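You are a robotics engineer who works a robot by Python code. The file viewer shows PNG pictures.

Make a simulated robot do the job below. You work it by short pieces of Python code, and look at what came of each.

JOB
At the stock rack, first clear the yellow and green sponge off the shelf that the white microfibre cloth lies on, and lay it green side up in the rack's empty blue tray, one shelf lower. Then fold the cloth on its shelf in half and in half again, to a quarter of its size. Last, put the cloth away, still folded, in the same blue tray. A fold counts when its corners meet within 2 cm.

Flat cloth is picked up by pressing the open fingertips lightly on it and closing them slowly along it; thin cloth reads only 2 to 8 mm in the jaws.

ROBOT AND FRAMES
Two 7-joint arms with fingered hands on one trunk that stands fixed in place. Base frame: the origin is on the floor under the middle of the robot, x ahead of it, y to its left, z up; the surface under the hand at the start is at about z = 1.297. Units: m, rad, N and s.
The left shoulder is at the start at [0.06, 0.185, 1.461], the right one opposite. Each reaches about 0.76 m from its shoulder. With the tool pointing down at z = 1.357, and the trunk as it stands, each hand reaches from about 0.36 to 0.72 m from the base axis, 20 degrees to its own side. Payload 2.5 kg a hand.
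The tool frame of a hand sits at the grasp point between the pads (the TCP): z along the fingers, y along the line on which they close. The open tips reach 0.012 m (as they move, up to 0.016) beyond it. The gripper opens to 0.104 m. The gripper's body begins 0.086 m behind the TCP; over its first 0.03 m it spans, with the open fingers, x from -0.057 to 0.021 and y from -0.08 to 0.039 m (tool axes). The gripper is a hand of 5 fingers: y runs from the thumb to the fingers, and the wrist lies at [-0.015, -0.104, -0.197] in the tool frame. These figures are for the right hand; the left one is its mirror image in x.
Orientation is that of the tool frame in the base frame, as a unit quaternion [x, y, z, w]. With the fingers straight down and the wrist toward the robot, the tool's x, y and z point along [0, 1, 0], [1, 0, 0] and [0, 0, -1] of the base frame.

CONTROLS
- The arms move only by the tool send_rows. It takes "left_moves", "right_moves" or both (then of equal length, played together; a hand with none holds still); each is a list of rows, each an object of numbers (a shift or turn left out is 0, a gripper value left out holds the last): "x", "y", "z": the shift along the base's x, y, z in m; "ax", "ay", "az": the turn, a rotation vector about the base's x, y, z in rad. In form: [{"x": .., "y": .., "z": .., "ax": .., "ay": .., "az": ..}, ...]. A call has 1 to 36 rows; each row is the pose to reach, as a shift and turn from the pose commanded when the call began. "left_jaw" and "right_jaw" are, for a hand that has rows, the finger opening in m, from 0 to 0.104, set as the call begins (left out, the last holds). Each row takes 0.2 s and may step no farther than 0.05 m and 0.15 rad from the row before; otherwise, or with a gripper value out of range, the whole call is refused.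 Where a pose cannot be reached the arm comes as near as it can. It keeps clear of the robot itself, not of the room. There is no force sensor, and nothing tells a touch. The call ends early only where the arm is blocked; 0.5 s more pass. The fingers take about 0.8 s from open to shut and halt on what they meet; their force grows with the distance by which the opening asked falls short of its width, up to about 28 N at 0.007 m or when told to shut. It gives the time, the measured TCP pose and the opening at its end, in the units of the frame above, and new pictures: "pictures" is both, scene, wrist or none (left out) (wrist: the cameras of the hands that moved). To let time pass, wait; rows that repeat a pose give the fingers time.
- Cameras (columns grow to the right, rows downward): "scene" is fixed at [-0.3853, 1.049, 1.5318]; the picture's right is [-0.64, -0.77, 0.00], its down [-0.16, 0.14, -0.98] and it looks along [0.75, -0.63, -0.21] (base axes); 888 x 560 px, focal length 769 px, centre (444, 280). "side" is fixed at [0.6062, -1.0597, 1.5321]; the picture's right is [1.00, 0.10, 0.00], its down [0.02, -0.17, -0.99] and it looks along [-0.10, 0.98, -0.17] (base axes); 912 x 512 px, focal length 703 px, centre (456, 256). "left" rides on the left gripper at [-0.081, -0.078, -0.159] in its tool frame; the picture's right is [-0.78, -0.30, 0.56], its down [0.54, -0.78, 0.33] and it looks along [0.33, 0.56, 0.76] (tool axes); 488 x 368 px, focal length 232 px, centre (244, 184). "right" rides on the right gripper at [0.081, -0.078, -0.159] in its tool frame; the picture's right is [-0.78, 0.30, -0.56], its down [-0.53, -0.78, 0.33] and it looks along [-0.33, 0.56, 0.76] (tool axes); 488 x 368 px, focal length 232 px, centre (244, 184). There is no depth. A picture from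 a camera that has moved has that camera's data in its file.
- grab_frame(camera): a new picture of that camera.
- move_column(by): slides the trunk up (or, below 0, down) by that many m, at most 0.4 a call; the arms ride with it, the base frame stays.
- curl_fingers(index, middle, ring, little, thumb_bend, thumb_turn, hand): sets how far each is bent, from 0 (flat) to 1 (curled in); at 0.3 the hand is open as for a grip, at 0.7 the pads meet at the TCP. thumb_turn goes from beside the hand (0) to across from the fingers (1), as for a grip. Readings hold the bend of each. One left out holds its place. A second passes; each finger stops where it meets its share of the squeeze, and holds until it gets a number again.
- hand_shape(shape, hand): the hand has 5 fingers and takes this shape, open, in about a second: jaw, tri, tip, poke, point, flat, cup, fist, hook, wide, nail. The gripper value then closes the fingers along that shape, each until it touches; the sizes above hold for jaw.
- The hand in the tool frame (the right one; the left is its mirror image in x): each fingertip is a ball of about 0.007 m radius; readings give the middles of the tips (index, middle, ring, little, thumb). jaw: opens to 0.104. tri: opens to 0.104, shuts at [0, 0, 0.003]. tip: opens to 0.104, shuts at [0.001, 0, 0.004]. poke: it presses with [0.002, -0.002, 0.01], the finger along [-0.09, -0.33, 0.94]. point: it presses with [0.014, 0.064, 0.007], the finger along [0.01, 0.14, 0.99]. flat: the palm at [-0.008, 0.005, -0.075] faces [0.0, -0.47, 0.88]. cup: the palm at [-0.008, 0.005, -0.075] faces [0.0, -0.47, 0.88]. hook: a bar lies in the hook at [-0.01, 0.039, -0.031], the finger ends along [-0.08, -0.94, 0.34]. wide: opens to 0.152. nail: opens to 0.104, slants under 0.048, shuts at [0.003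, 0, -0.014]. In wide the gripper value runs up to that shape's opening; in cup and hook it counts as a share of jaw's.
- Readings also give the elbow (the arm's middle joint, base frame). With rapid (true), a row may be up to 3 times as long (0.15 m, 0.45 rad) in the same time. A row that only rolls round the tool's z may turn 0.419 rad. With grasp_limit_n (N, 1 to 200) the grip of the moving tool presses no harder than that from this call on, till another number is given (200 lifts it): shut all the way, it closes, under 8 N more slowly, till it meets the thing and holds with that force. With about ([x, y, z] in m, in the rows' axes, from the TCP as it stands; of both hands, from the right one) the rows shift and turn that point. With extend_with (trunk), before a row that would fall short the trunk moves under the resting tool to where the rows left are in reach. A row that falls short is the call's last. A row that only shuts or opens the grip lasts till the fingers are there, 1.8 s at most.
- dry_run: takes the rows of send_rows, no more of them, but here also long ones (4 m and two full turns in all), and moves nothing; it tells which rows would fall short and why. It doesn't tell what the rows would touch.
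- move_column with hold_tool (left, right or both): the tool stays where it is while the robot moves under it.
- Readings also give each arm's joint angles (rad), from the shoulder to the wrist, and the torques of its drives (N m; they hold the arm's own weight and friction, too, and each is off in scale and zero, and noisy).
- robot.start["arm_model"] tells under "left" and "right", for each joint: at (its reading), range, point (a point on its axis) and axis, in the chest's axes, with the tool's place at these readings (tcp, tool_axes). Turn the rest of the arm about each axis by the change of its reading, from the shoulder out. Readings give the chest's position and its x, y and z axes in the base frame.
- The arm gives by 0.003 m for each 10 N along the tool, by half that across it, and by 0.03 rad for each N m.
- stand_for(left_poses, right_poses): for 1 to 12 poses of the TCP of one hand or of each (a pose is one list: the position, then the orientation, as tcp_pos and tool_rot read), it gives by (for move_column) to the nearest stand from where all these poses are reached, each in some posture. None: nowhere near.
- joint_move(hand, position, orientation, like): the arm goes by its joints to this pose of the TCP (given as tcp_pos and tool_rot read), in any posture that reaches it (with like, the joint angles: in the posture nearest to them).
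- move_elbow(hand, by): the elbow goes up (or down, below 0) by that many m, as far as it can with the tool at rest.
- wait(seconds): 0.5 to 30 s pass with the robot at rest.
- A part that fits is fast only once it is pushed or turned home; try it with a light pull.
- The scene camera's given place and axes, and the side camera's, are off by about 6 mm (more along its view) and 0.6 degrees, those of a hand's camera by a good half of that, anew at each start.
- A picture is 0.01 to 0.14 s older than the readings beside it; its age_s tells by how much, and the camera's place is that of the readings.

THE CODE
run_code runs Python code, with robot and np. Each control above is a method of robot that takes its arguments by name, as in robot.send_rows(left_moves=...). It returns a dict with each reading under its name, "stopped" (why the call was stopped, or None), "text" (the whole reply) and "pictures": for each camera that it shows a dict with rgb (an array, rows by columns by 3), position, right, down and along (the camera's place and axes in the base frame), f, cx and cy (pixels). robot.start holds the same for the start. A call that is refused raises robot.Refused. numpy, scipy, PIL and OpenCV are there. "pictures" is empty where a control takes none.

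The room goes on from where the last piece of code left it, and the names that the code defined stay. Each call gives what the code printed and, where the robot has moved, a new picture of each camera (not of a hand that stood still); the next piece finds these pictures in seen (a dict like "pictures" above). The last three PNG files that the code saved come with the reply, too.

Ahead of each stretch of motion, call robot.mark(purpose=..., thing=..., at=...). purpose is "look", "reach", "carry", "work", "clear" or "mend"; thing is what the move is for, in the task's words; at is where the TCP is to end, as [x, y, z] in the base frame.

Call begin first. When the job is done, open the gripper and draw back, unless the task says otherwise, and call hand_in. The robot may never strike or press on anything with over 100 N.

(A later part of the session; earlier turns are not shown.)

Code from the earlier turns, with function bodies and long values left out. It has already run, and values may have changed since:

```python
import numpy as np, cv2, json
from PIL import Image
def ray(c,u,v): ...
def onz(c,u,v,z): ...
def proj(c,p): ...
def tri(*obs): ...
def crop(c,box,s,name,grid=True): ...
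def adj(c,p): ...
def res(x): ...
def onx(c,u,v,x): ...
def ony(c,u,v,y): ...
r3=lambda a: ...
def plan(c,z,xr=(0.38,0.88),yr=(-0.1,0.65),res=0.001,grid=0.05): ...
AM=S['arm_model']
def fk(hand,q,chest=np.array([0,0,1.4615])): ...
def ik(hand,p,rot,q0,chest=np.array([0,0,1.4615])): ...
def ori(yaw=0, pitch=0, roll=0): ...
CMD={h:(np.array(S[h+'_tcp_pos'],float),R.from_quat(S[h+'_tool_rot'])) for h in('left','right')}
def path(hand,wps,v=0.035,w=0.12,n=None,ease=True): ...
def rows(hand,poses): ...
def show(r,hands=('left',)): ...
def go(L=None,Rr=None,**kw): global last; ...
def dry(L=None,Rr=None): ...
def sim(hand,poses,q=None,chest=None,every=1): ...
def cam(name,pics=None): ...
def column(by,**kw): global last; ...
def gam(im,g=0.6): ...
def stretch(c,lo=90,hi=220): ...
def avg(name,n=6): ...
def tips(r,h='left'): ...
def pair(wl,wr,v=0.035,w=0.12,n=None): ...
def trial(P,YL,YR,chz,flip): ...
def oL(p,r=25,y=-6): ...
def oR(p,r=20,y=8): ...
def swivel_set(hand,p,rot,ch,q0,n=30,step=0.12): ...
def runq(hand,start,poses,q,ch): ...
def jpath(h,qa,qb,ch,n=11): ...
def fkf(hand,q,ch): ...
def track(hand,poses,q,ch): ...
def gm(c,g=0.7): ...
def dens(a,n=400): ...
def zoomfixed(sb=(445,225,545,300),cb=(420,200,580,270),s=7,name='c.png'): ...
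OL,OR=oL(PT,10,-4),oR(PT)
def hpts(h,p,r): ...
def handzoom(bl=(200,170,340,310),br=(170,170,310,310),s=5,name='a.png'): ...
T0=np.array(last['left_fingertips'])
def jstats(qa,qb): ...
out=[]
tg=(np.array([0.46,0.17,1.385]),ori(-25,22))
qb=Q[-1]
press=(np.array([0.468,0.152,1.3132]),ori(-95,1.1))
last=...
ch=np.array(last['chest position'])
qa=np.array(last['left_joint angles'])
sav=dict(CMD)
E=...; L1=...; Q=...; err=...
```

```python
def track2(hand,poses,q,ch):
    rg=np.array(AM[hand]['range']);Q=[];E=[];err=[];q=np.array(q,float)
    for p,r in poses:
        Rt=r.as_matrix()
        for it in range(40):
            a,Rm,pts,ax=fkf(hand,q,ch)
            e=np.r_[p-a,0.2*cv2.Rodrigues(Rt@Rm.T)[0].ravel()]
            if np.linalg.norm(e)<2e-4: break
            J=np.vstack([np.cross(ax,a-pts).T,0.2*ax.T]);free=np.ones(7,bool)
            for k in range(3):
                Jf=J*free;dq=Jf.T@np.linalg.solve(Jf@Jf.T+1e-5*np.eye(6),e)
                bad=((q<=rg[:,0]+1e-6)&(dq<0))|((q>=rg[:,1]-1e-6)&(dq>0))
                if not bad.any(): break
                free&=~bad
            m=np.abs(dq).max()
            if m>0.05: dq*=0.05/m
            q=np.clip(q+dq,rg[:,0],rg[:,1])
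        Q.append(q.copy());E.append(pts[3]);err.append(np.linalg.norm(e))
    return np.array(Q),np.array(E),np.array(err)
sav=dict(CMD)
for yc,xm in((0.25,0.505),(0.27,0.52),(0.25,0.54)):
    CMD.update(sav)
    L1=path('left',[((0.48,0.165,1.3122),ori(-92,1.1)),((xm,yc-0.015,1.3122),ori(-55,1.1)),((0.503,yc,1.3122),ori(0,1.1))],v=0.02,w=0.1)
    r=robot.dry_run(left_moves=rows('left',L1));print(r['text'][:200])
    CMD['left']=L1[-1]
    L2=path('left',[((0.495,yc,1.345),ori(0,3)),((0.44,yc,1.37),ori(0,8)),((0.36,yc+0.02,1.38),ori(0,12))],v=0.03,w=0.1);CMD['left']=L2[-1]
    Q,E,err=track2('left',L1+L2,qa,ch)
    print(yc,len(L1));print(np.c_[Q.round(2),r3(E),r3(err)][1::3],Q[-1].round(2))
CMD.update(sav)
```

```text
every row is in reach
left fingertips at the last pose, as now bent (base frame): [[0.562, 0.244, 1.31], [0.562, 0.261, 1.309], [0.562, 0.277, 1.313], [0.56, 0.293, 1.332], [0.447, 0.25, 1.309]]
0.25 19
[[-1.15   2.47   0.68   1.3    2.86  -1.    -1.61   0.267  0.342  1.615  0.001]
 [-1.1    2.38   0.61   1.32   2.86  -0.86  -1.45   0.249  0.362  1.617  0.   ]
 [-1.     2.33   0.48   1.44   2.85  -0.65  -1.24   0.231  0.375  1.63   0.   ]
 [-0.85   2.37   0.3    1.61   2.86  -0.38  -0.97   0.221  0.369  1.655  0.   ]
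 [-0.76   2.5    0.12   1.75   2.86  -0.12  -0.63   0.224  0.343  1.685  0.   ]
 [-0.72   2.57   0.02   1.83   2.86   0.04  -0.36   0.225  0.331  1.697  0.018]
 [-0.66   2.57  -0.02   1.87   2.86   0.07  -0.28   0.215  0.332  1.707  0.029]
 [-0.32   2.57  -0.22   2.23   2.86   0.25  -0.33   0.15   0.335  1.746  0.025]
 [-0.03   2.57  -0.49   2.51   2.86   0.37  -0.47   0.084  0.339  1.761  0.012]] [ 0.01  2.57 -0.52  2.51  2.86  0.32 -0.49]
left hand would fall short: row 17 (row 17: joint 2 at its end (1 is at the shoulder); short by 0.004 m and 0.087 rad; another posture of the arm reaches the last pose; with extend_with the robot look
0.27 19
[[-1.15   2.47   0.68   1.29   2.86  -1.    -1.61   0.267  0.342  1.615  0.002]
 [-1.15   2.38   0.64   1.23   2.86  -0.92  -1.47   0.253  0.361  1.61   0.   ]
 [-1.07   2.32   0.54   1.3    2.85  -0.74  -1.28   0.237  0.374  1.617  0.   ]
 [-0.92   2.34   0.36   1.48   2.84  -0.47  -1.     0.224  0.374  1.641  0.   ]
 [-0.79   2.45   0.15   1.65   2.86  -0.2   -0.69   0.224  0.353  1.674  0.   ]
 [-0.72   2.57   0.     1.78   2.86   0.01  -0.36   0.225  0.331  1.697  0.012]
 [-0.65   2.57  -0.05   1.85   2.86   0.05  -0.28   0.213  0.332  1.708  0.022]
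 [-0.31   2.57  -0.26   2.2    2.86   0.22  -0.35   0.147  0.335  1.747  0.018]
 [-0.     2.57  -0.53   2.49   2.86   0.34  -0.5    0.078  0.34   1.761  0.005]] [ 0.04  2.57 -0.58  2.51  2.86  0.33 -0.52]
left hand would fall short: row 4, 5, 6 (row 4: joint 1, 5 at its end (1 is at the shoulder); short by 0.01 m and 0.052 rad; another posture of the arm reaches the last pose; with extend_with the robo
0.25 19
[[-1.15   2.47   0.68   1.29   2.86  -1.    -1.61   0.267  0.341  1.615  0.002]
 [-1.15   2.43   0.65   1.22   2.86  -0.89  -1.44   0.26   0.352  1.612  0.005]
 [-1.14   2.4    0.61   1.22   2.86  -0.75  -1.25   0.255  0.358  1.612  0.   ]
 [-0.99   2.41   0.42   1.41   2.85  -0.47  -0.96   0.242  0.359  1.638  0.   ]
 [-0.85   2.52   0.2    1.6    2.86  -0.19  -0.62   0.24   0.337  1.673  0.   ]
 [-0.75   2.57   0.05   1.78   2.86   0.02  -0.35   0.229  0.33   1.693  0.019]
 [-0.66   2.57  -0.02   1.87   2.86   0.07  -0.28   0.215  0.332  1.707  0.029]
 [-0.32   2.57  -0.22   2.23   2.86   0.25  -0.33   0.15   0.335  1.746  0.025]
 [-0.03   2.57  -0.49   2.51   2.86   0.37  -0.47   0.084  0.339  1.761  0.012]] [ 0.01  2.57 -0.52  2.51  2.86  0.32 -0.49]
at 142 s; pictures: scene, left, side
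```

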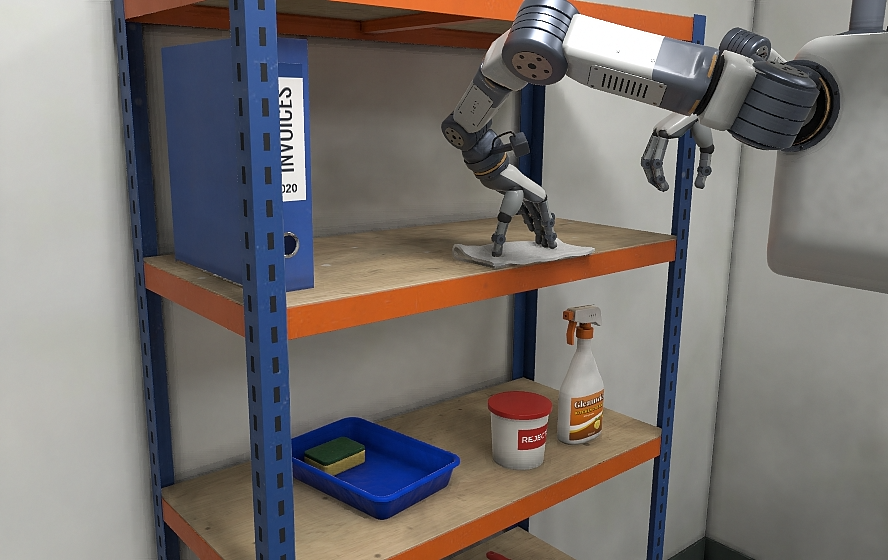

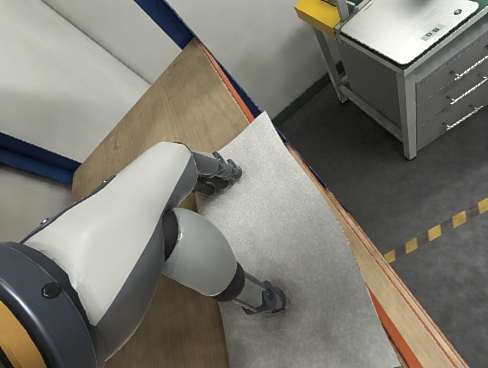

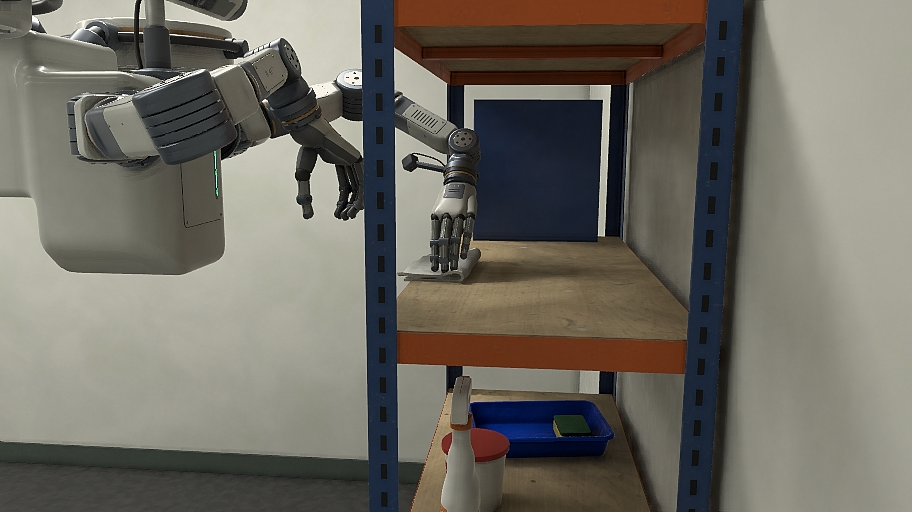

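```python
a=avg('side',3);b=avg('scene',3)
Image.fromarray(a['rgb']).save('a.png');Image.fromarray(b['rgb']).save('b.png')
pl=robot.grab_frame(camera='left')['pictures']['left'];pr=robot.grab_frame(camera='right')['pictures']['right']
Image.fromarray(cv2.resize(np.hstack([gam(np.array(pl['rgb']),.7),gam(np.array(pr['rgb']),.7)]),None,fx=1.6,fy=1.6,interpolation=cv2.INTER_CUBIC)).save('c.png')
```

```text
at 147 s; pictures: a.png, b.png, c.png
```

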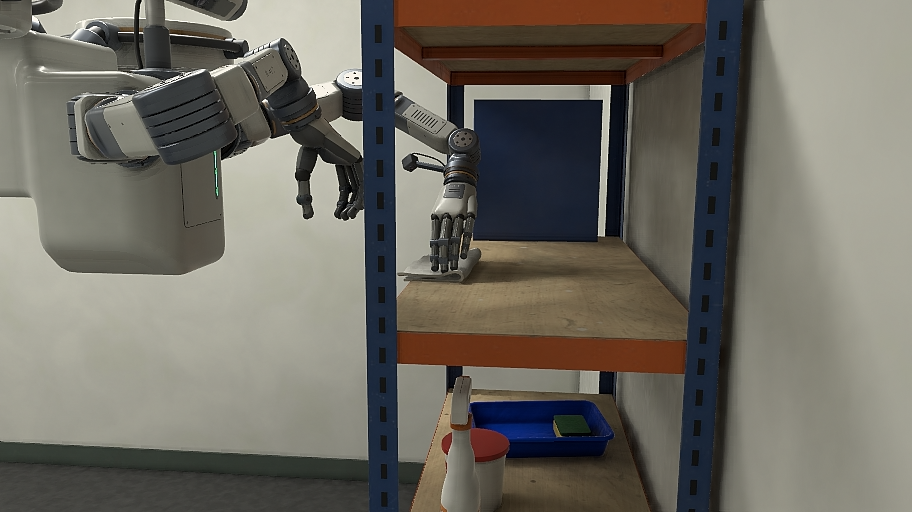

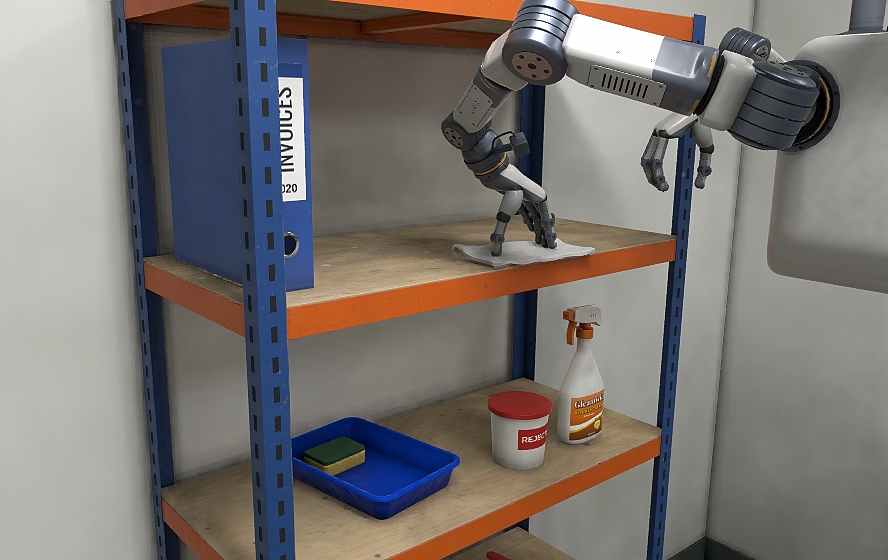

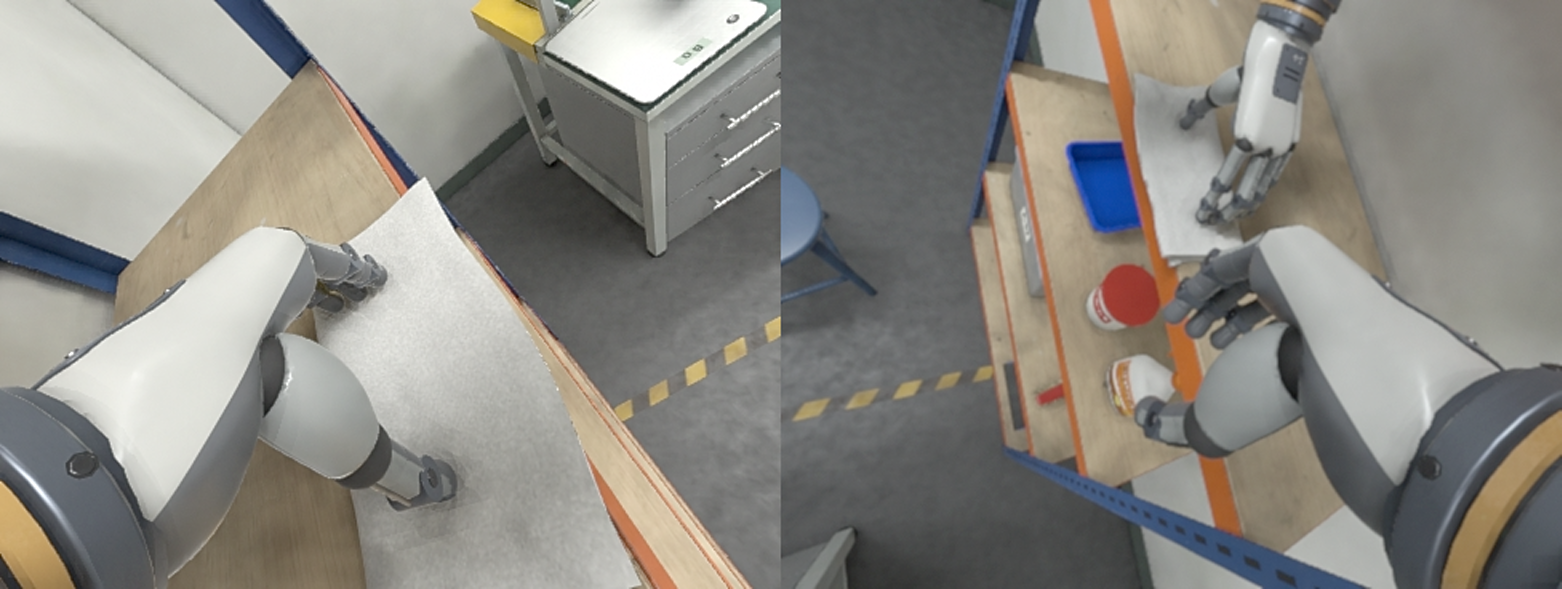

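```python
ch=np.array(last['chest position']);q0=np.array(last['left_joint angles'])
np.set_printoptions(precision=3,suppress=True,linewidth=200)
W=[((0.48,0.165,1.3122),ori(-92,1.1)),((0.505,0.235,1.3122),ori(-55,1.1)),((0.503,0.25,1.3122),ori(0,1.1))]
L=path('left',W,v=.02,w=.1)
Q,E,err=track2('left',L,q0,ch)
for i in range(len(L)):
    print(i,r3(L[i][0]),'%.0f'%np.degrees(np.arctan2(*L[i][1].apply([0,1,0])[1::-1])),Q[i],E[i],'%.4f'%err[i])
for s in swivel_set('left',*CMD['left'],ch,q0): print(s[0],s[1])
print(AM['left']['axis'],AM['left']['at'])
```

```text
0 [0.475 0.159 1.313] -94 [-1.152  2.49   0.685  1.314  2.862 -1.012 -1.637] [0.27  0.338 1.616] 0.0007
1 [0.483 0.17  1.312] -90 [-1.152  2.471  0.678  1.296  2.862 -0.996 -1.609] [0.267 0.342 1.615] 0.0013
2 [0.489 0.183 1.312] -84 [-1.146  2.439  0.666  1.293  2.862 -0.961 -1.56 ] [0.262 0.349 1.614] 0.0000
3 [0.494 0.197 1.312] -79 [-1.127  2.408  0.641  1.305  2.862 -0.914 -1.507] [0.255 0.356 1.615] 0.0000
4 [0.498 0.209 1.312] -73 [-1.104  2.379  0.611  1.324  2.862 -0.861 -1.45 ] [0.249 0.362 1.617] 0.0000
5 [0.502 0.22  1.312] -67 [-1.074  2.355  0.576  1.35   2.86  -0.801 -1.388] [0.243 0.368 1.62 ] 0.0000
6 [0.504 0.229 1.312] -62 [-1.039  2.336  0.534  1.388  2.856 -0.731 -1.318] [0.236 0.372 1.624] 0.0000
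7 [0.505 0.234 1.312] -56 [-0.996  2.325  0.484  1.438  2.851 -0.65  -1.238] [0.231 0.375 1.63 ] 0.0001
8 [0.505 0.237 1.312] -51 [-0.947  2.326  0.426  1.497  2.848 -0.56  -1.151] [0.226 0.375 1.637] 0.0002
9 [0.505 0.24  1.312] -45 [-0.899  2.341  0.362  1.553  2.851 -0.469 -1.062] [0.223 0.373 1.646] 0.0000
10 [0.505 0.242 1.312] -39 [-0.854  2.367  0.296  1.606  2.862 -0.378 -0.973] [0.221 0.369 1.655] 0.0000
11 [0.505 0.244 1.312] -34 [-0.815  2.4    0.236  1.656  2.862 -0.29  -0.869] [0.221 0.363 1.665] 0.0000
12 [0.505 0.246 1.312] -28 [-0.782  2.445  0.177  1.703  2.862 -0.204 -0.757] [0.222 0.355 1.675] 0.0000
13 [0.505 0.247 1.312] -23 [-0.755  2.503  0.121  1.746  2.862 -0.122 -0.633] [0.224 0.343 1.685] 0.0001
14 [0.504 0.248 1.312] -17 [-0.737  2.566  0.07   1.784  2.862 -0.048 -0.505] [0.228 0.33  1.695] 0.0009
15 [0.504 0.249 1.312] -11 [-0.727  2.566  0.045  1.808  2.862  0.    -0.43 ] [0.226 0.33  1.696] 0.0094
16 [0.504 0.25  1.312] -6 [-0.72   2.566  0.022  1.828  2.862  0.042 -0.356] [0.225 0.331 1.697] 0.0184
17 [0.503 0.25  1.312] -2 [-0.716  2.566  0.007  1.841  2.862  0.068 -0.304] [0.224 0.331 1.698] 0.0250
18 [0.503 0.25  1.312] 0 [-0.714  2.566 -0.     1.847  2.862  0.08  -0.278] [0.224 0.331 1.698] 0.0283
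[-1.142  2.495  0.683  1.344  2.862 -1.006 -1.643] [0.269 0.337 1.619]
[-1.142  2.495  0.683  1.344  2.862 -1.006 -1.643] [0.269 0.337 1.619]
[-1.142  2.495  0.683  1.344  2.862 -1.006 -1.643] [0.269 0.337 1.619]
[-1.142  2.495  0.683  1.344  2.862 -1.006 -1.643] [0.269 0.337 1.619]
[-1.142  2.495  0.683  1.344  2.862 -1.006 -1.643] [0.269 0.337 1.619]
[-1.142  2.495  0.683  1.344  2.862 -1.006 -1.643] [0.269 0.337 1.619]
[-1.142  2.495  0.683  1.344  2.862 -1.006 -1.643] [0.269 0.337 1.619]
[-1.142  2.495  0.683  1.344  2.862 -1.006 -1.643] [0.269 0.337 1.619]
[-1.142  2.495  0.683  1.344  2.862 -1.006 -1.643] [0.269 0.337 1.619]
[-1.142  2.495  0.683  1.344  2.862 -1.006 -1.643] [0.269 0.337 1.619]
[-1.142  2.495  0.683  1.344  2.862 -1.006 -1.643] [0.269 0.337 1.619]
[-1.142  2.495  0.683  1.344  2.862 -1.006 -1.643] [0.269 0.337 1.619]
[-1.142  2.495  0.683  1.344  2.862 -1.006 -1.643] [0.269 0.337 1.619]
[-1.142  2.495  0.683  1.344  2.862 -1.006 -1.643] [0.269 0.337 1.619]
[-1.142  2.495  0.683  1.344  2.862 -1.006 -1.643] [0.269 0.337 1.619]
[-1.142  2.495  0.683  1.344  2.862 -1.006 -1.643] [0.269 0.337 1.619]
[-1.142  2.495  0.683  1.344  2.862 -1.006 -1.643] [0.269 0.337 1.619]
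[-1.142  2.495  0.683  1.344  2.862 -1.006 -1.643] [0.269 0.337 1.619]
[-1.142  2.495  0.683  1.344  2.862 -1.006 -1.643] [0.269 0.337 1.619]
[-1.142  2.495  0.683  1.344  2.862 -1.006 -1.643] [0.269 0.337 1.619]
[-1.142  2.495  0.683  1.344  2.862 -1.006 -1.643] [0.269 0.337 1.619]
[-1.142  2.495  0.683  1.344  2.862 -1.006 -1.643] [0.269 0.337 1.619]
[-1.142  2.495  0.683  1.344  2.862 -1.006 -1.643] [0.269 0.337 1.619]
[-1.142  2.495  0.683  1.344  2.862 -1.006 -1.643] [0.269 0.337 1.619]
[-1.142  2.495  0.683  1.344  2.862 -1.006 -1.643] [0.269 0.337 1.619]
[-1.142  2.495  0.683  1.344  2.862 -1.006 -1.643] [0.269 0.337 1.619]
[-1.142  2.495  0.683  1.344  2.862 -1.006 -1.643] [0.269 0.337 1.619]
[-1.142  2.495  0.683  1.344  2.862 -1.006 -1.643] [0.269 0.337 1.619]
[-1.142  2.495  0.683  1.344  2.862 -1.006 -1.643] [0.269 0.337 1.619]
[-1.142  2.495  0.683  1.344  2.862 -1.006 -1.643] [0.269 0.337 1.619]
[-1.152  2.485  0.705  1.344  2.839 -1.009 -1.628] [0.269 0.339 1.616]
[-1.152  2.485  0.705  1.344  2.839 -1.009 -1.628] [0.269 0.339 1.616]
[-1.152  2.485  0.705  1.344  2.839 -1.009 -1.628] [0.269 0.339 1.616]
[-1.152  2.485  0.705  1.344  2.839 -1.009 -1.628] [0.269 0.339 1.616]
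[-1.152  2.485  0.705  1.344  2.839 -1.009 -1.628] [0.269 0.339 1.616]
[-1.152  2.485  0.705  1.344  2.839 -1.009 -1.628] [0.269 0.339 1.616]
[-1.152  2.485  0.705  1.344  2.839 -1.009 -1.628] [0.269 0.339 1.616]
[-1.152  2.485  0.705  1.344  2.839 -1.009 -1.628] [0.269 0.339 1.616]
[-1.152  2.485  0.705  1.344  2.839 -1.009 -1.628] [0.269 0.339 1.616]
[-1.152  2.485  0.705  1.344  2.839 -1.009 -1.628] [0.269 0.339 1.616]
[-1.152  2.485  0.705  1.344  2.839 -1.009 -1.628] [0.269 0.339 1.616]
[-1.152  2.485  0.705  1.344  2.839 -1.009 -1.628] [0.269 0.339 1.616]
[-1.152  2.485  0.705  1.344  2.839 -1.009 -1.628] [0.269 0.339 1.616]
[-1.152  2.485  0.705  1.344  2.839 -1.009 -1.628] [0.269 0.339 1.616]
[-1.152  2.485  0.705  1.344  2.839 -1.009 -1.628] [0.269 0.339 1.616]
[-1.152  2.485  0.705  1.344  2.839 -1.009 -1.628] [0.269 0.339 1.616]
[-1.152  2.485  0.705  1.344  2.839 -1.009 -1.628] [0.269 0.339 1.616]
[-1.152  2.485  0.705  1.344  2.839 -1.009 -1.628] [0.269 0.339 1.616]
[-1.152  2.485  0.705  1.344  2.839 -1.009 -1.628] [0.269 0.339 1.616]
[-1.152  2.485  0.705  1.344  2.839 -1.009 -1.628] [0.269 0.339 1.616]
[-1.152  2.485  0.705  1.344  2.839 -1.009 -1.628] [0.269 0.339 1.616]
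[-1.152  2.485  0.705  1.344  2.839 -1.009 -1.628] [0.269 0.339 1.616]
[-1.152  2.485  0.705  1.344  2.839 -1.009 -1.628] [0.269 0.339 1.616]
[-1.152  2.485  0.705  1.344  2.839 -1.009 -1.628] [0.269 0.339 1.616]
[-1.152  2.485  0.705  1.344  2.839 -1.009 -1.628] [0.269 0.339 1.616]
[-1.152  2.485  0.705  1.344  2.839 -1.009 -1.628] [0.269 0.339 1.616]
[-1.152  2.485  0.705  1.344  2.839 -1.009 -1.628] [0.269 0.339 1.616]
[-1.152  2.485  0.705  1.344  2.839 -1.009 -1.628] [0.269 0.339 1.616]
[-1.152  2.485  0.705  1.344  2.839 -1.009 -1.628] [0.269 0.339 1.616]
[-1.152  2.485  0.705  1.344  2.839 -1.009 -1.628] [0.269 0.339 1.616]
[-1.152  2.485  0.705  1.344  2.839 -1.009 -1.628] [0.269 0.339 1.616]
[[0.0, -1.0, 0.0], [0.7572, 0.0, 0.6532], [0.1697, -0.9657, -0.1967], [0.7486, 0.2561, -0.6115], [-0.6483, 0.4759, -0.5944], [-0.3814, -0.8786, -0.2874], [-0.602, 0.0001, 0.7985]] [0.71175, 1.83364, 0.16825, 2.04046, 1.91218, -1.6551, 0.49724]
at 147 s; pictures: none, as the robot has not moved
```

```python
for i in (4,6,8,10,12):
    S=swivel_set('left',*L[i],ch,Q[i],n=25,step=0.08)
    u=[];
    for s in S:
        if not u or np.abs(s[0]-u[-1][0]).max()>0.01: u.append(s)
    print(i,len(u));print('  ',u[0][0],u[0][1]);print('  ',u[len(u)//2][0],u[len(u)//2][1]);print('  ',u[-1][0],u[-1][1])
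    if i==8: qlow=u[0][0] if u[0][1][2]<u[-1][1][2] else u[-1][0]
Q2,E2,e2=track2('left',L[9:],qlow,ch)
for a,b,c in zip(Q2,E2,e2): print(a,b,'%.4f'%c)
r=dry(L)
print(r.keys())
```

```text
4 4
   [-1.103  2.379  0.611  1.324  2.862 -0.861 -1.45 ] [0.249 0.362 1.617]
   [-1.145  2.342  0.703  1.324  2.761 -0.877 -1.389] [0.246 0.369 1.608]
   [-1.152  2.336  0.718  1.324  2.744 -0.88  -1.379] [0.246 0.37  1.606]
6 7
   [-1.037  2.338  0.529  1.388  2.862 -0.731 -1.322] [0.237 0.371 1.624]
   [-1.096  2.279  0.662  1.388  2.701 -0.757 -1.219] [0.232 0.381 1.611]
   [-1.152  2.239  0.771  1.388  2.585 -0.783 -1.149] [0.229 0.388 1.599]
8 12
   [-0.944  2.332  0.417  1.496  2.862 -0.559 -1.16 ] [0.227 0.374 1.638]
   [-1.029  2.233  0.609  1.496  2.576 -0.607 -0.965] [0.219 0.39  1.616]
   [-1.152  2.151  0.829  1.497  2.342 -0.678 -0.82 ] [0.212 0.402 1.593]
10 17
   [-0.854  2.367  0.296  1.606  2.862 -0.378 -0.973] [0.221 0.369 1.655]
   [-0.944  2.227  0.515  1.606  2.404 -0.456 -0.633] [0.21  0.392 1.627]
   [-1.152  2.088  0.871  1.606  2.036 -0.605 -0.41 ] [0.199 0.411 1.588]
12 24
   [-0.782  2.445  0.177  1.703  2.862 -0.204 -0.756] [0.222 0.355 1.675]
   [-0.849  2.278  0.384  1.703  2.156 -0.315 -0.185] [0.208 0.384 1.646]
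   [-1.145  2.052  0.887  1.703  1.7   -0.587  0.047] [0.192 0.416 1.586]
[-1.093  2.146  0.756  1.553  2.281 -0.6   -0.673] [0.208 0.403 1.6  ] 0.0002
[-1.024  2.157  0.666  1.606  2.212 -0.521 -0.508] [0.205 0.402 1.61 ] 0.0000
[-0.949  2.187  0.557  1.656  2.141 -0.437 -0.328] [0.204 0.398 1.622] 0.0001
[-0.869  2.248  0.429  1.703  2.077 -0.344 -0.132] [0.206 0.389 1.64 ] 0.0002
[-0.796  2.353  0.281  1.746  2.036 -0.23   0.075] [0.212 0.372 1.662] 0.0000
[-0.744  2.51   0.124  1.785  2.047 -0.09   0.268] [0.223 0.341 1.688] 0.0000
[-0.738  2.508  0.144  1.82   1.36  -0.148  1.035] [0.222 0.342 1.689] 0.0000
[-0.759  2.428  0.246  1.85   1.197 -0.314  1.216] [0.217 0.357 1.677] 0.0000
[-0.772  2.409  0.288  1.868  1.136 -0.399  1.318] [0.217 0.361 1.673] 0.0000
[-0.778  2.404  0.305  1.876  1.114 -0.437  1.365] [0.217 0.361 1.672] 0.0000
every row is in reach
left fingertips at the last pose, as now bent (base frame): [[0.562, 0.244, 1.31], [0.562, 0.261, 1.309], [0.562, 0.277, 1.313], [0.56, 0.293, 1.332], [0.447, 0.249, 1.31]]
dict_keys(['stopped', 'text', 'every row is in reach', 'left fingertips at the last pose, as now bent (base frame)', 'pictures'])
at 149 s; pictures: scene, side
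```

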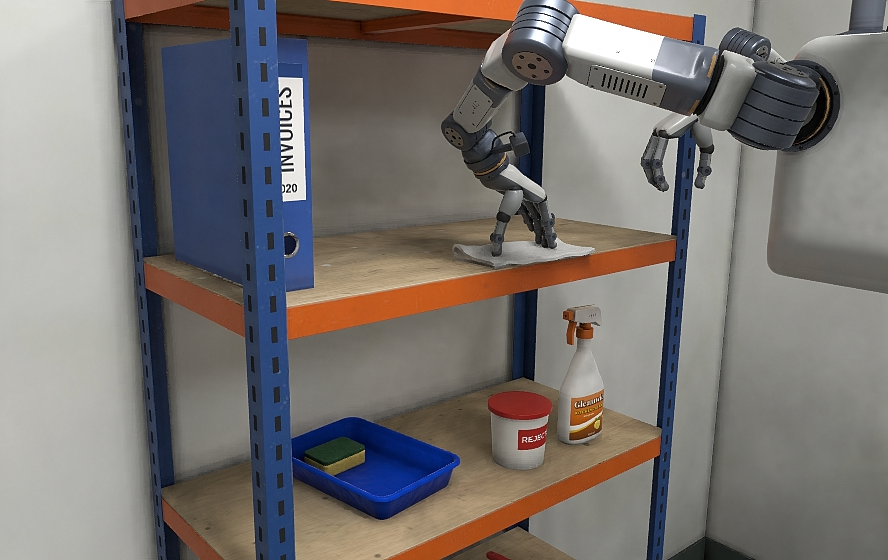

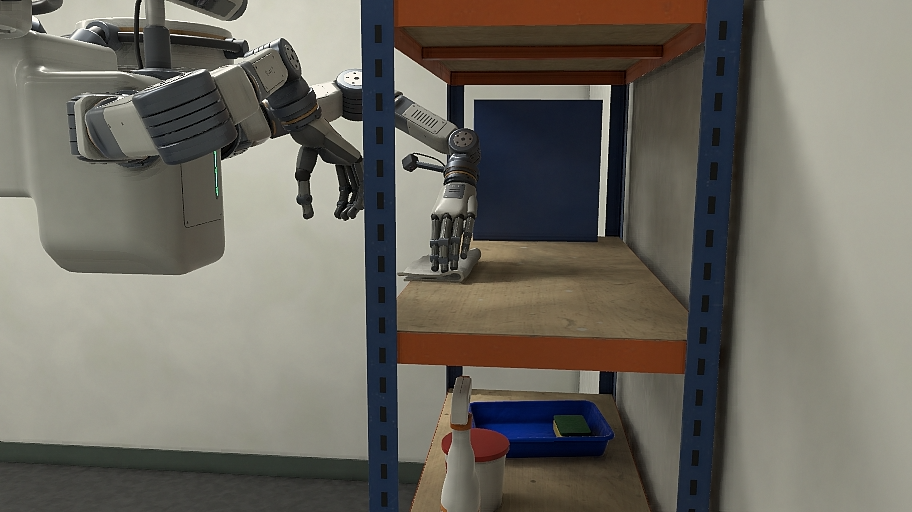

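```python
robot.mark(purpose='work',thing='white microfibre cloth',at=[0.503,0.25,1.312])
L1=path('left',[((0.48,0.165,1.3122),ori(-92,1.1)),((0.505,0.238,1.3122),ori(-45,1.1))],v=.02,w=.1)
r=dry(L1)
if r['every row is in reach']:
    r=go(L1)
```

```text
every row is in reach
left fingertips at the last pose, as now bent (base frame): [[0.543, 0.192, 1.31], [0.555, 0.204, 1.309], [0.566, 0.215, 1.313], [0.575, 0.228, 1.332], [0.465, 0.276, 1.31]]
at 150 s; pictures: scene, side
```

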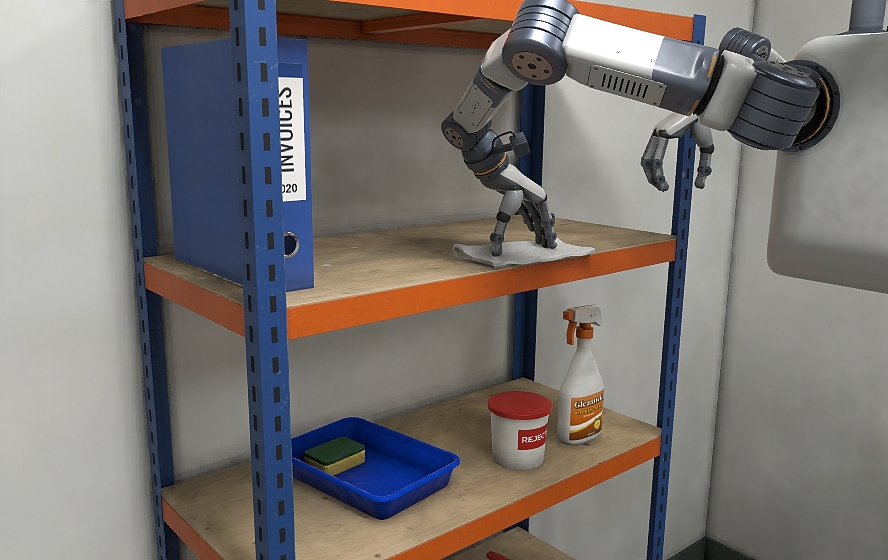

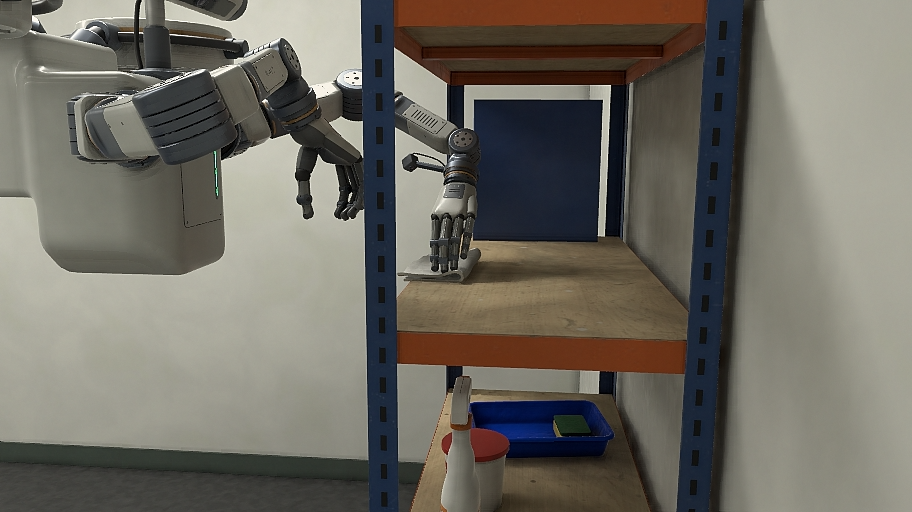

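```python
robot.mark(purpose='work',thing='white microfibre cloth',at=[0.505,0.238,1.312])
r=go(L1)
```

```text
t 153.7 stopped None chest [-0.0005, -0.0011, 1.5373]
left tcp [0.5042, 0.2377, 1.3107] cmd [0.505 0.238 1.312] roterr [ 0.001  0.002 -0.001] w 0.0902 elbow [0.2156, 0.386, 1.6248]
  q [-0.948, 2.264, 0.503, 1.557, 2.583, -0.513, -0.855] tau [8.65, 2.69, 3.42, -1.79, 0.1, 0.24, 0.0]
at 154 s; pictures: scene, left, side
```

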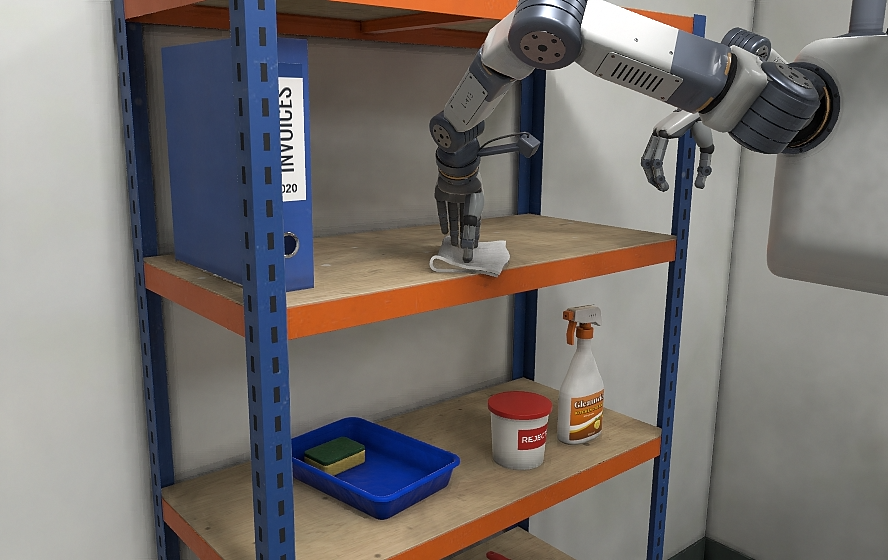

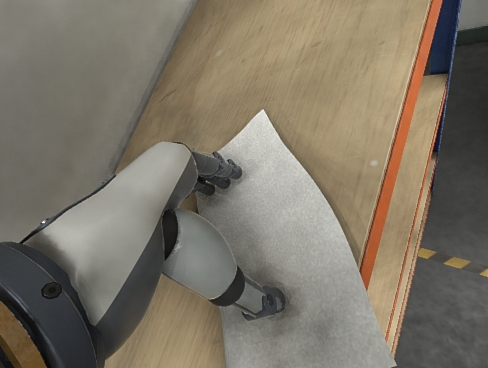

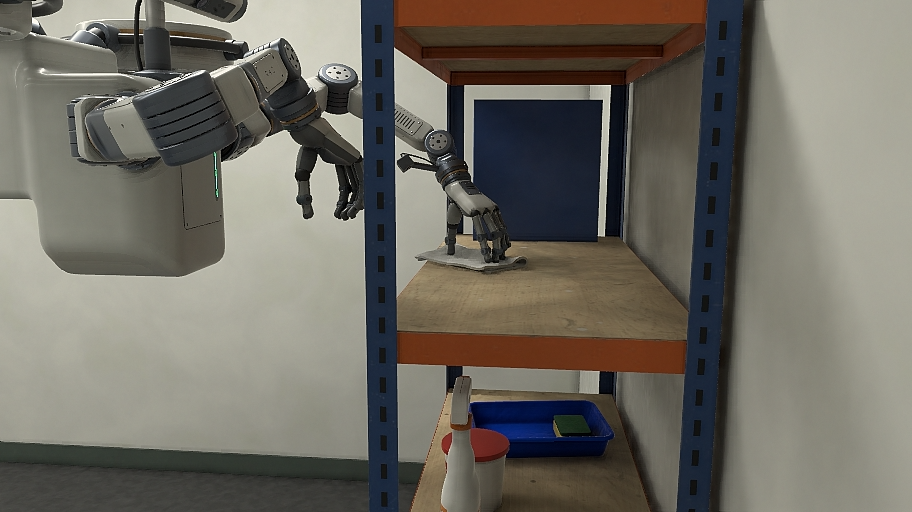

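```python
cl=cam('left')
Image.fromarray(gam(plan(cl,1.305,xr=(0.36,0.68),yr=(0.08,0.40),res=0.0005),.8)).save('a.png')
zoomfixed(sb=(405,225,545,290),cb=(410,220,550,290),s=7,name='b.png')
ch=np.array(last['chest position']);q0=np.array(last['left_joint angles'])
L2=path('left',[((0.503,0.25,1.3128),ori(0,1.1))],v=.02,w=.1)
Q2,E2,e2=track2('left',L2,q0,ch)
for a,b,c in zip(Q2,E2,e2): print(a,b,'%.4f'%c)
r=dry(L2)
```

```text
[-0.926  2.27   0.469  1.578  2.576 -0.472 -0.809] [0.215 0.385 1.632] 0.0000
[-0.877  2.3    0.395  1.623  2.569 -0.393 -0.711] [0.214 0.38  1.642] 0.0000
[-0.823  2.351  0.303  1.672  2.574 -0.3   -0.599] [0.215 0.372 1.655] 0.0000
[-0.779  2.42   0.215  1.717  2.599 -0.208 -0.494] [0.218 0.359 1.67 ] 0.0000
[-0.747  2.5    0.135  1.758  2.642 -0.12  -0.399] [0.222 0.343 1.684] 0.0000
[-0.728  2.566  0.084  1.793  2.351 -0.055  0.02 ] [0.226 0.33  1.694] 0.0002
[-0.729  2.516  0.145  1.825  1.365 -0.156  1.045] [0.221 0.34  1.689] 0.0000
[-0.746  2.445  0.235  1.852  1.212 -0.308  1.22 ] [0.216 0.354 1.678] 0.0001
[-0.757  2.426  0.272  1.867  1.156 -0.386  1.315] [0.216 0.357 1.675] 0.0000
[-0.762  2.421  0.287  1.874  1.136 -0.421  1.36 ] [0.216 0.358 1.674] 0.0000
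every row is in reach
left fingertips at the last pose, as now bent (base frame): [[0.562, 0.244, 1.311], [0.562, 0.261, 1.31], [0.562, 0.277, 1.314], [0.56, 0.293, 1.333], [0.447, 0.249, 1.311]]
at 160 s; pictures: scene, side, a.png, b.png
```

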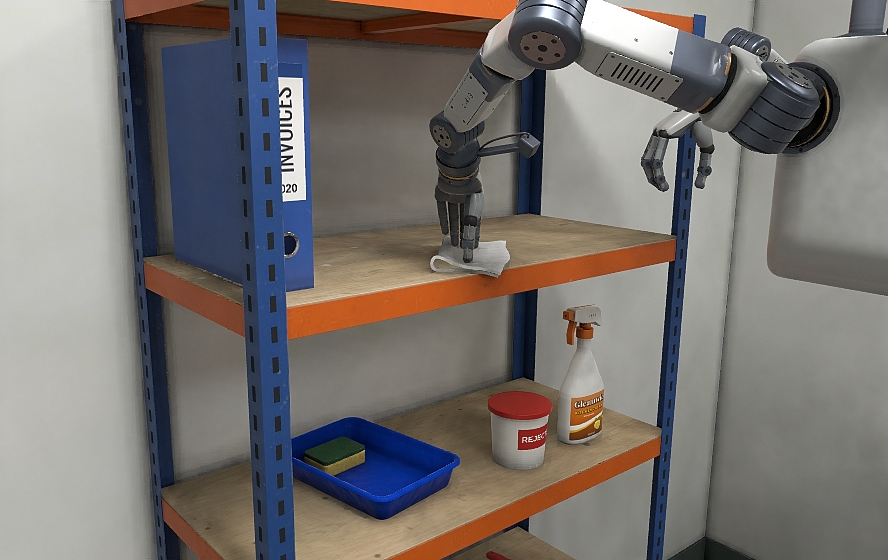

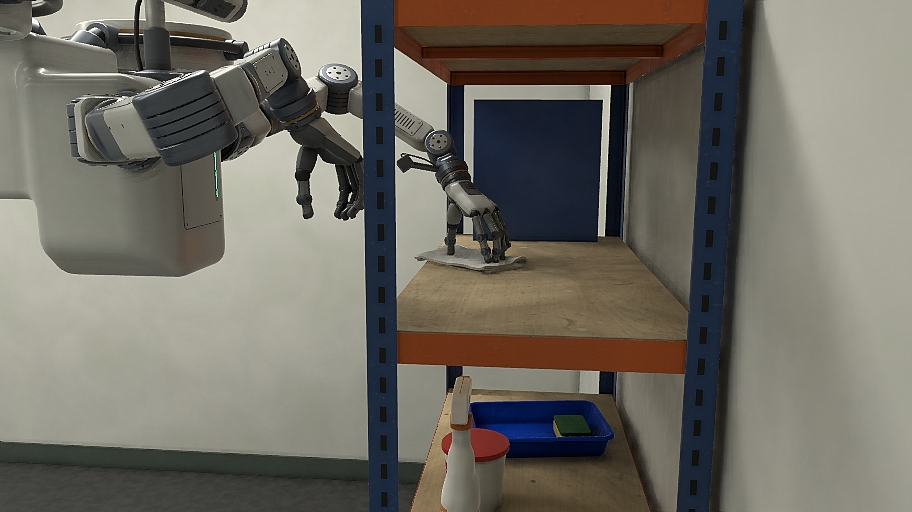

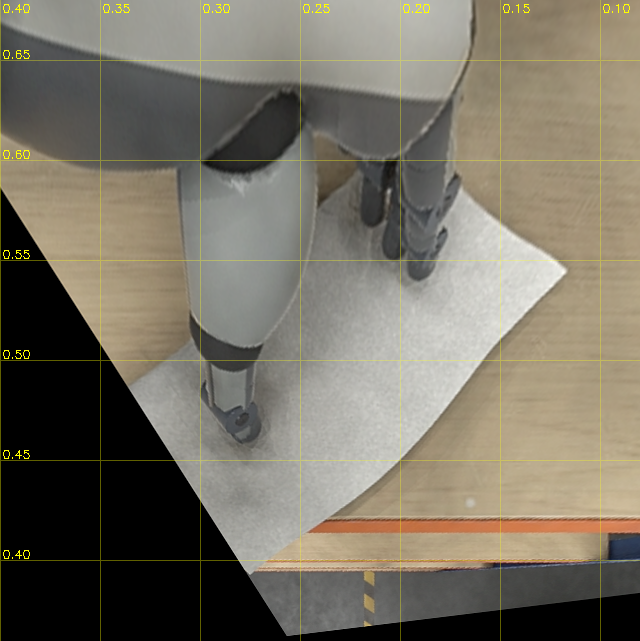

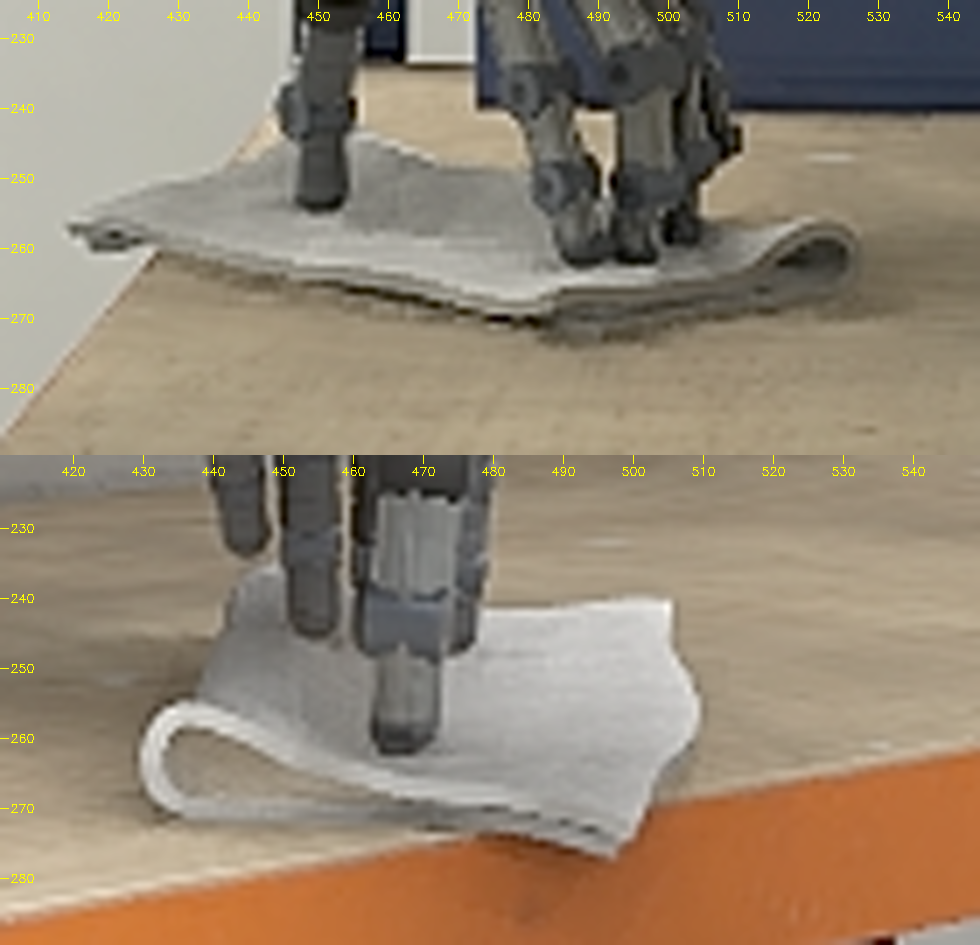

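```python
robot.mark(purpose='work',thing='white microfibre cloth',at=[0.503,0.25,1.313])
r=robot.move_elbow(hand='left',by=-0.035);last=r;show(r)
ch=np.array(last['chest position']);q0=np.array(last['left_joint angles'])
L2=path('left',[((0.503,0.25,1.3128),ori(0,1.1))],v=.02,w=.1)
Q2,E2,e2=track2('left',L2,q0,ch)
for a,b,c in zip(Q2,E2,e2): print(a,b,'%.4f'%c)
r=dry(L2)
if 'every row is in reach' in r['text']:
    r=go(L2)
```

```text
t 162.2 stopped None chest [0.0001, 0.0009, 1.5389]
left tcp [0.5039, 0.2374, 1.3108] cmd [0.505 0.238 1.312] roterr [ 0.001  0.002 -0.001] w 0.0896 elbow [0.2081, 0.4065, 1.5979]
  q [-1.108, 2.142, 0.789, 1.557, 2.239, -0.613, -0.635] tau [8.7, 2.48, 4.02, -1.11, 0.29, 0.37, -0.03]
[-1.081  2.143  0.753  1.585  2.207 -0.575 -0.562] [0.206 0.406 1.6  ] 0.0000
[-1.022  2.155  0.676  1.629  2.142 -0.511 -0.416] [0.204 0.404 1.609] 0.0001
[-0.946  2.188  0.568  1.678  2.061 -0.433 -0.226] [0.204 0.4   1.622] 0.0001
[-0.868  2.251  0.441  1.723  1.982 -0.346 -0.016] [0.206 0.391 1.639] 0.0000
[-0.794  2.355  0.295  1.763  1.915 -0.238  0.214] [0.212 0.373 1.662] 0.0001
[-0.737  2.531  0.121  1.799  1.891 -0.085  0.453] [0.224 0.339 1.69 ] 0.0000
[-0.739  2.495  0.171  1.83   1.328 -0.183  1.066] [0.221 0.346 1.686] 0.0000
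[-0.757  2.433  0.253  1.857  1.193 -0.326  1.23 ] [0.217 0.358 1.677] 0.0000
[-0.768  2.416  0.29   1.872  1.14  -0.402  1.324] [0.217 0.361 1.674] 0.0000
[-0.773  2.412  0.304  1.878  1.121 -0.437  1.367] [0.217 0.362 1.673] 0.0000
every row is in reach
left fingertips at the last pose, as now bent (base frame): [[0.562, 0.244, 1.311], [0.562, 0.261, 1.31], [0.562, 0.277, 1.314], [0.56, 0.293, 1.333], [0.448, 0.249, 1.311]]
t 165.4 stopped None chest [0.0002, 0.0011, 1.5393]
left tcp [0.502, 0.2492, 1.3136] cmd [0.503 0.25  1.313] roterr [ 0.001 -0.002  0.003] w 0.0895 elbow [0.214, 0.3718, 1.6643]
  q [-0.792, 2.361, 0.356, 1.881, 1.121, -0.489, 1.326] tau [7.88, 3.37, 3.64, -1.86, -0.41, -0.02, 0.07]
at 166 s; pictures: scene, left, side
```

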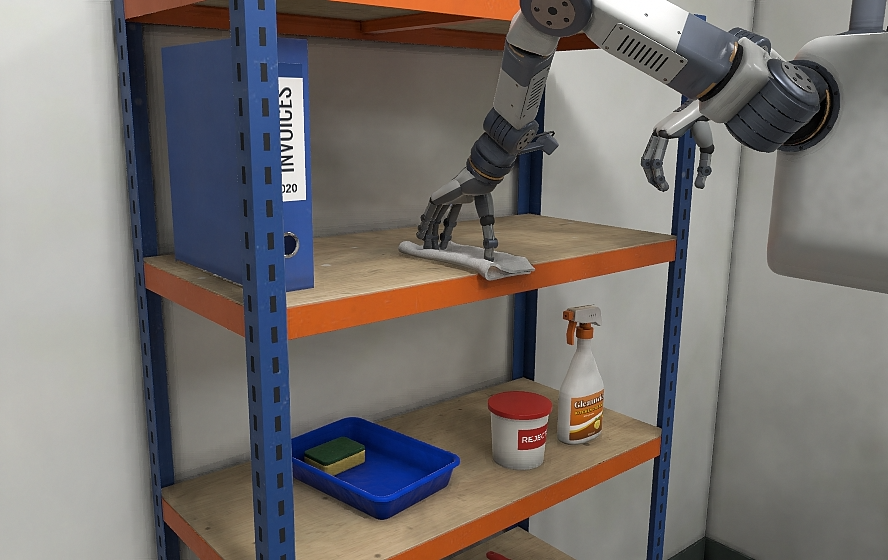

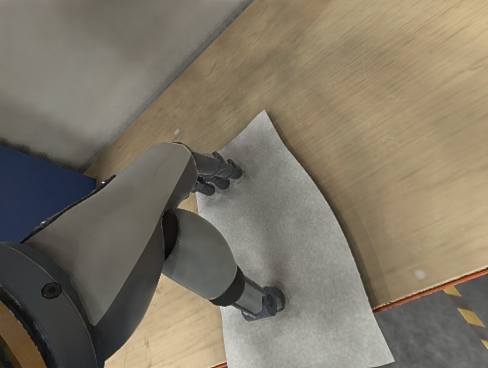

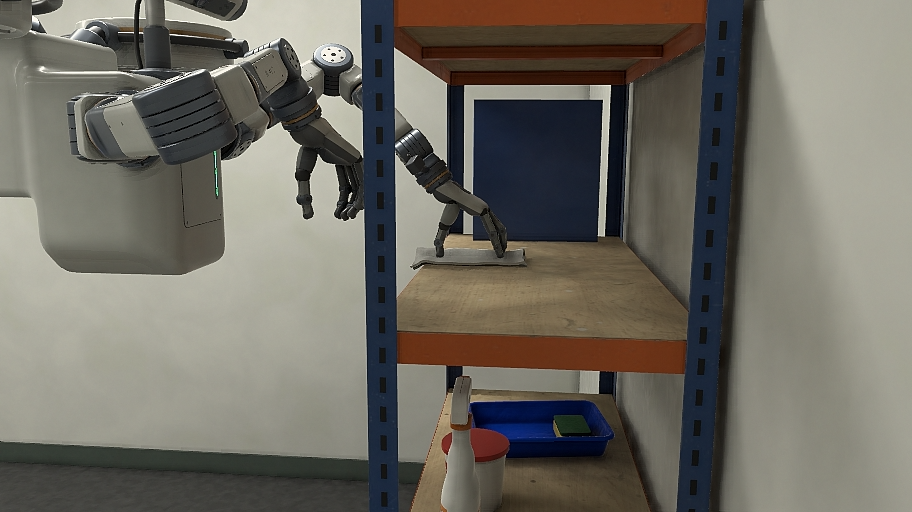

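```python
cl=cam('left')
pr=robot.grab_frame(camera='right')['pictures'];cr=cam('right',pr)
i1=gam(plan(cl,1.305,xr=(0.36,0.66),yr=(0.12,0.38),res=0.0005),.8)
i2=gam(plan(cr,1.305,xr=(0.36,0.66),yr=(0.12,0.38),res=0.0005),.8)
Image.fromarray(np.hstack([i1,i2])).save('a.png')
zoomfixed(sb=(405,225,545,285),cb=(395,225,545,290),s=8,name='b.png')
```

```text
at 171 s; pictures: a.png, b.png
```

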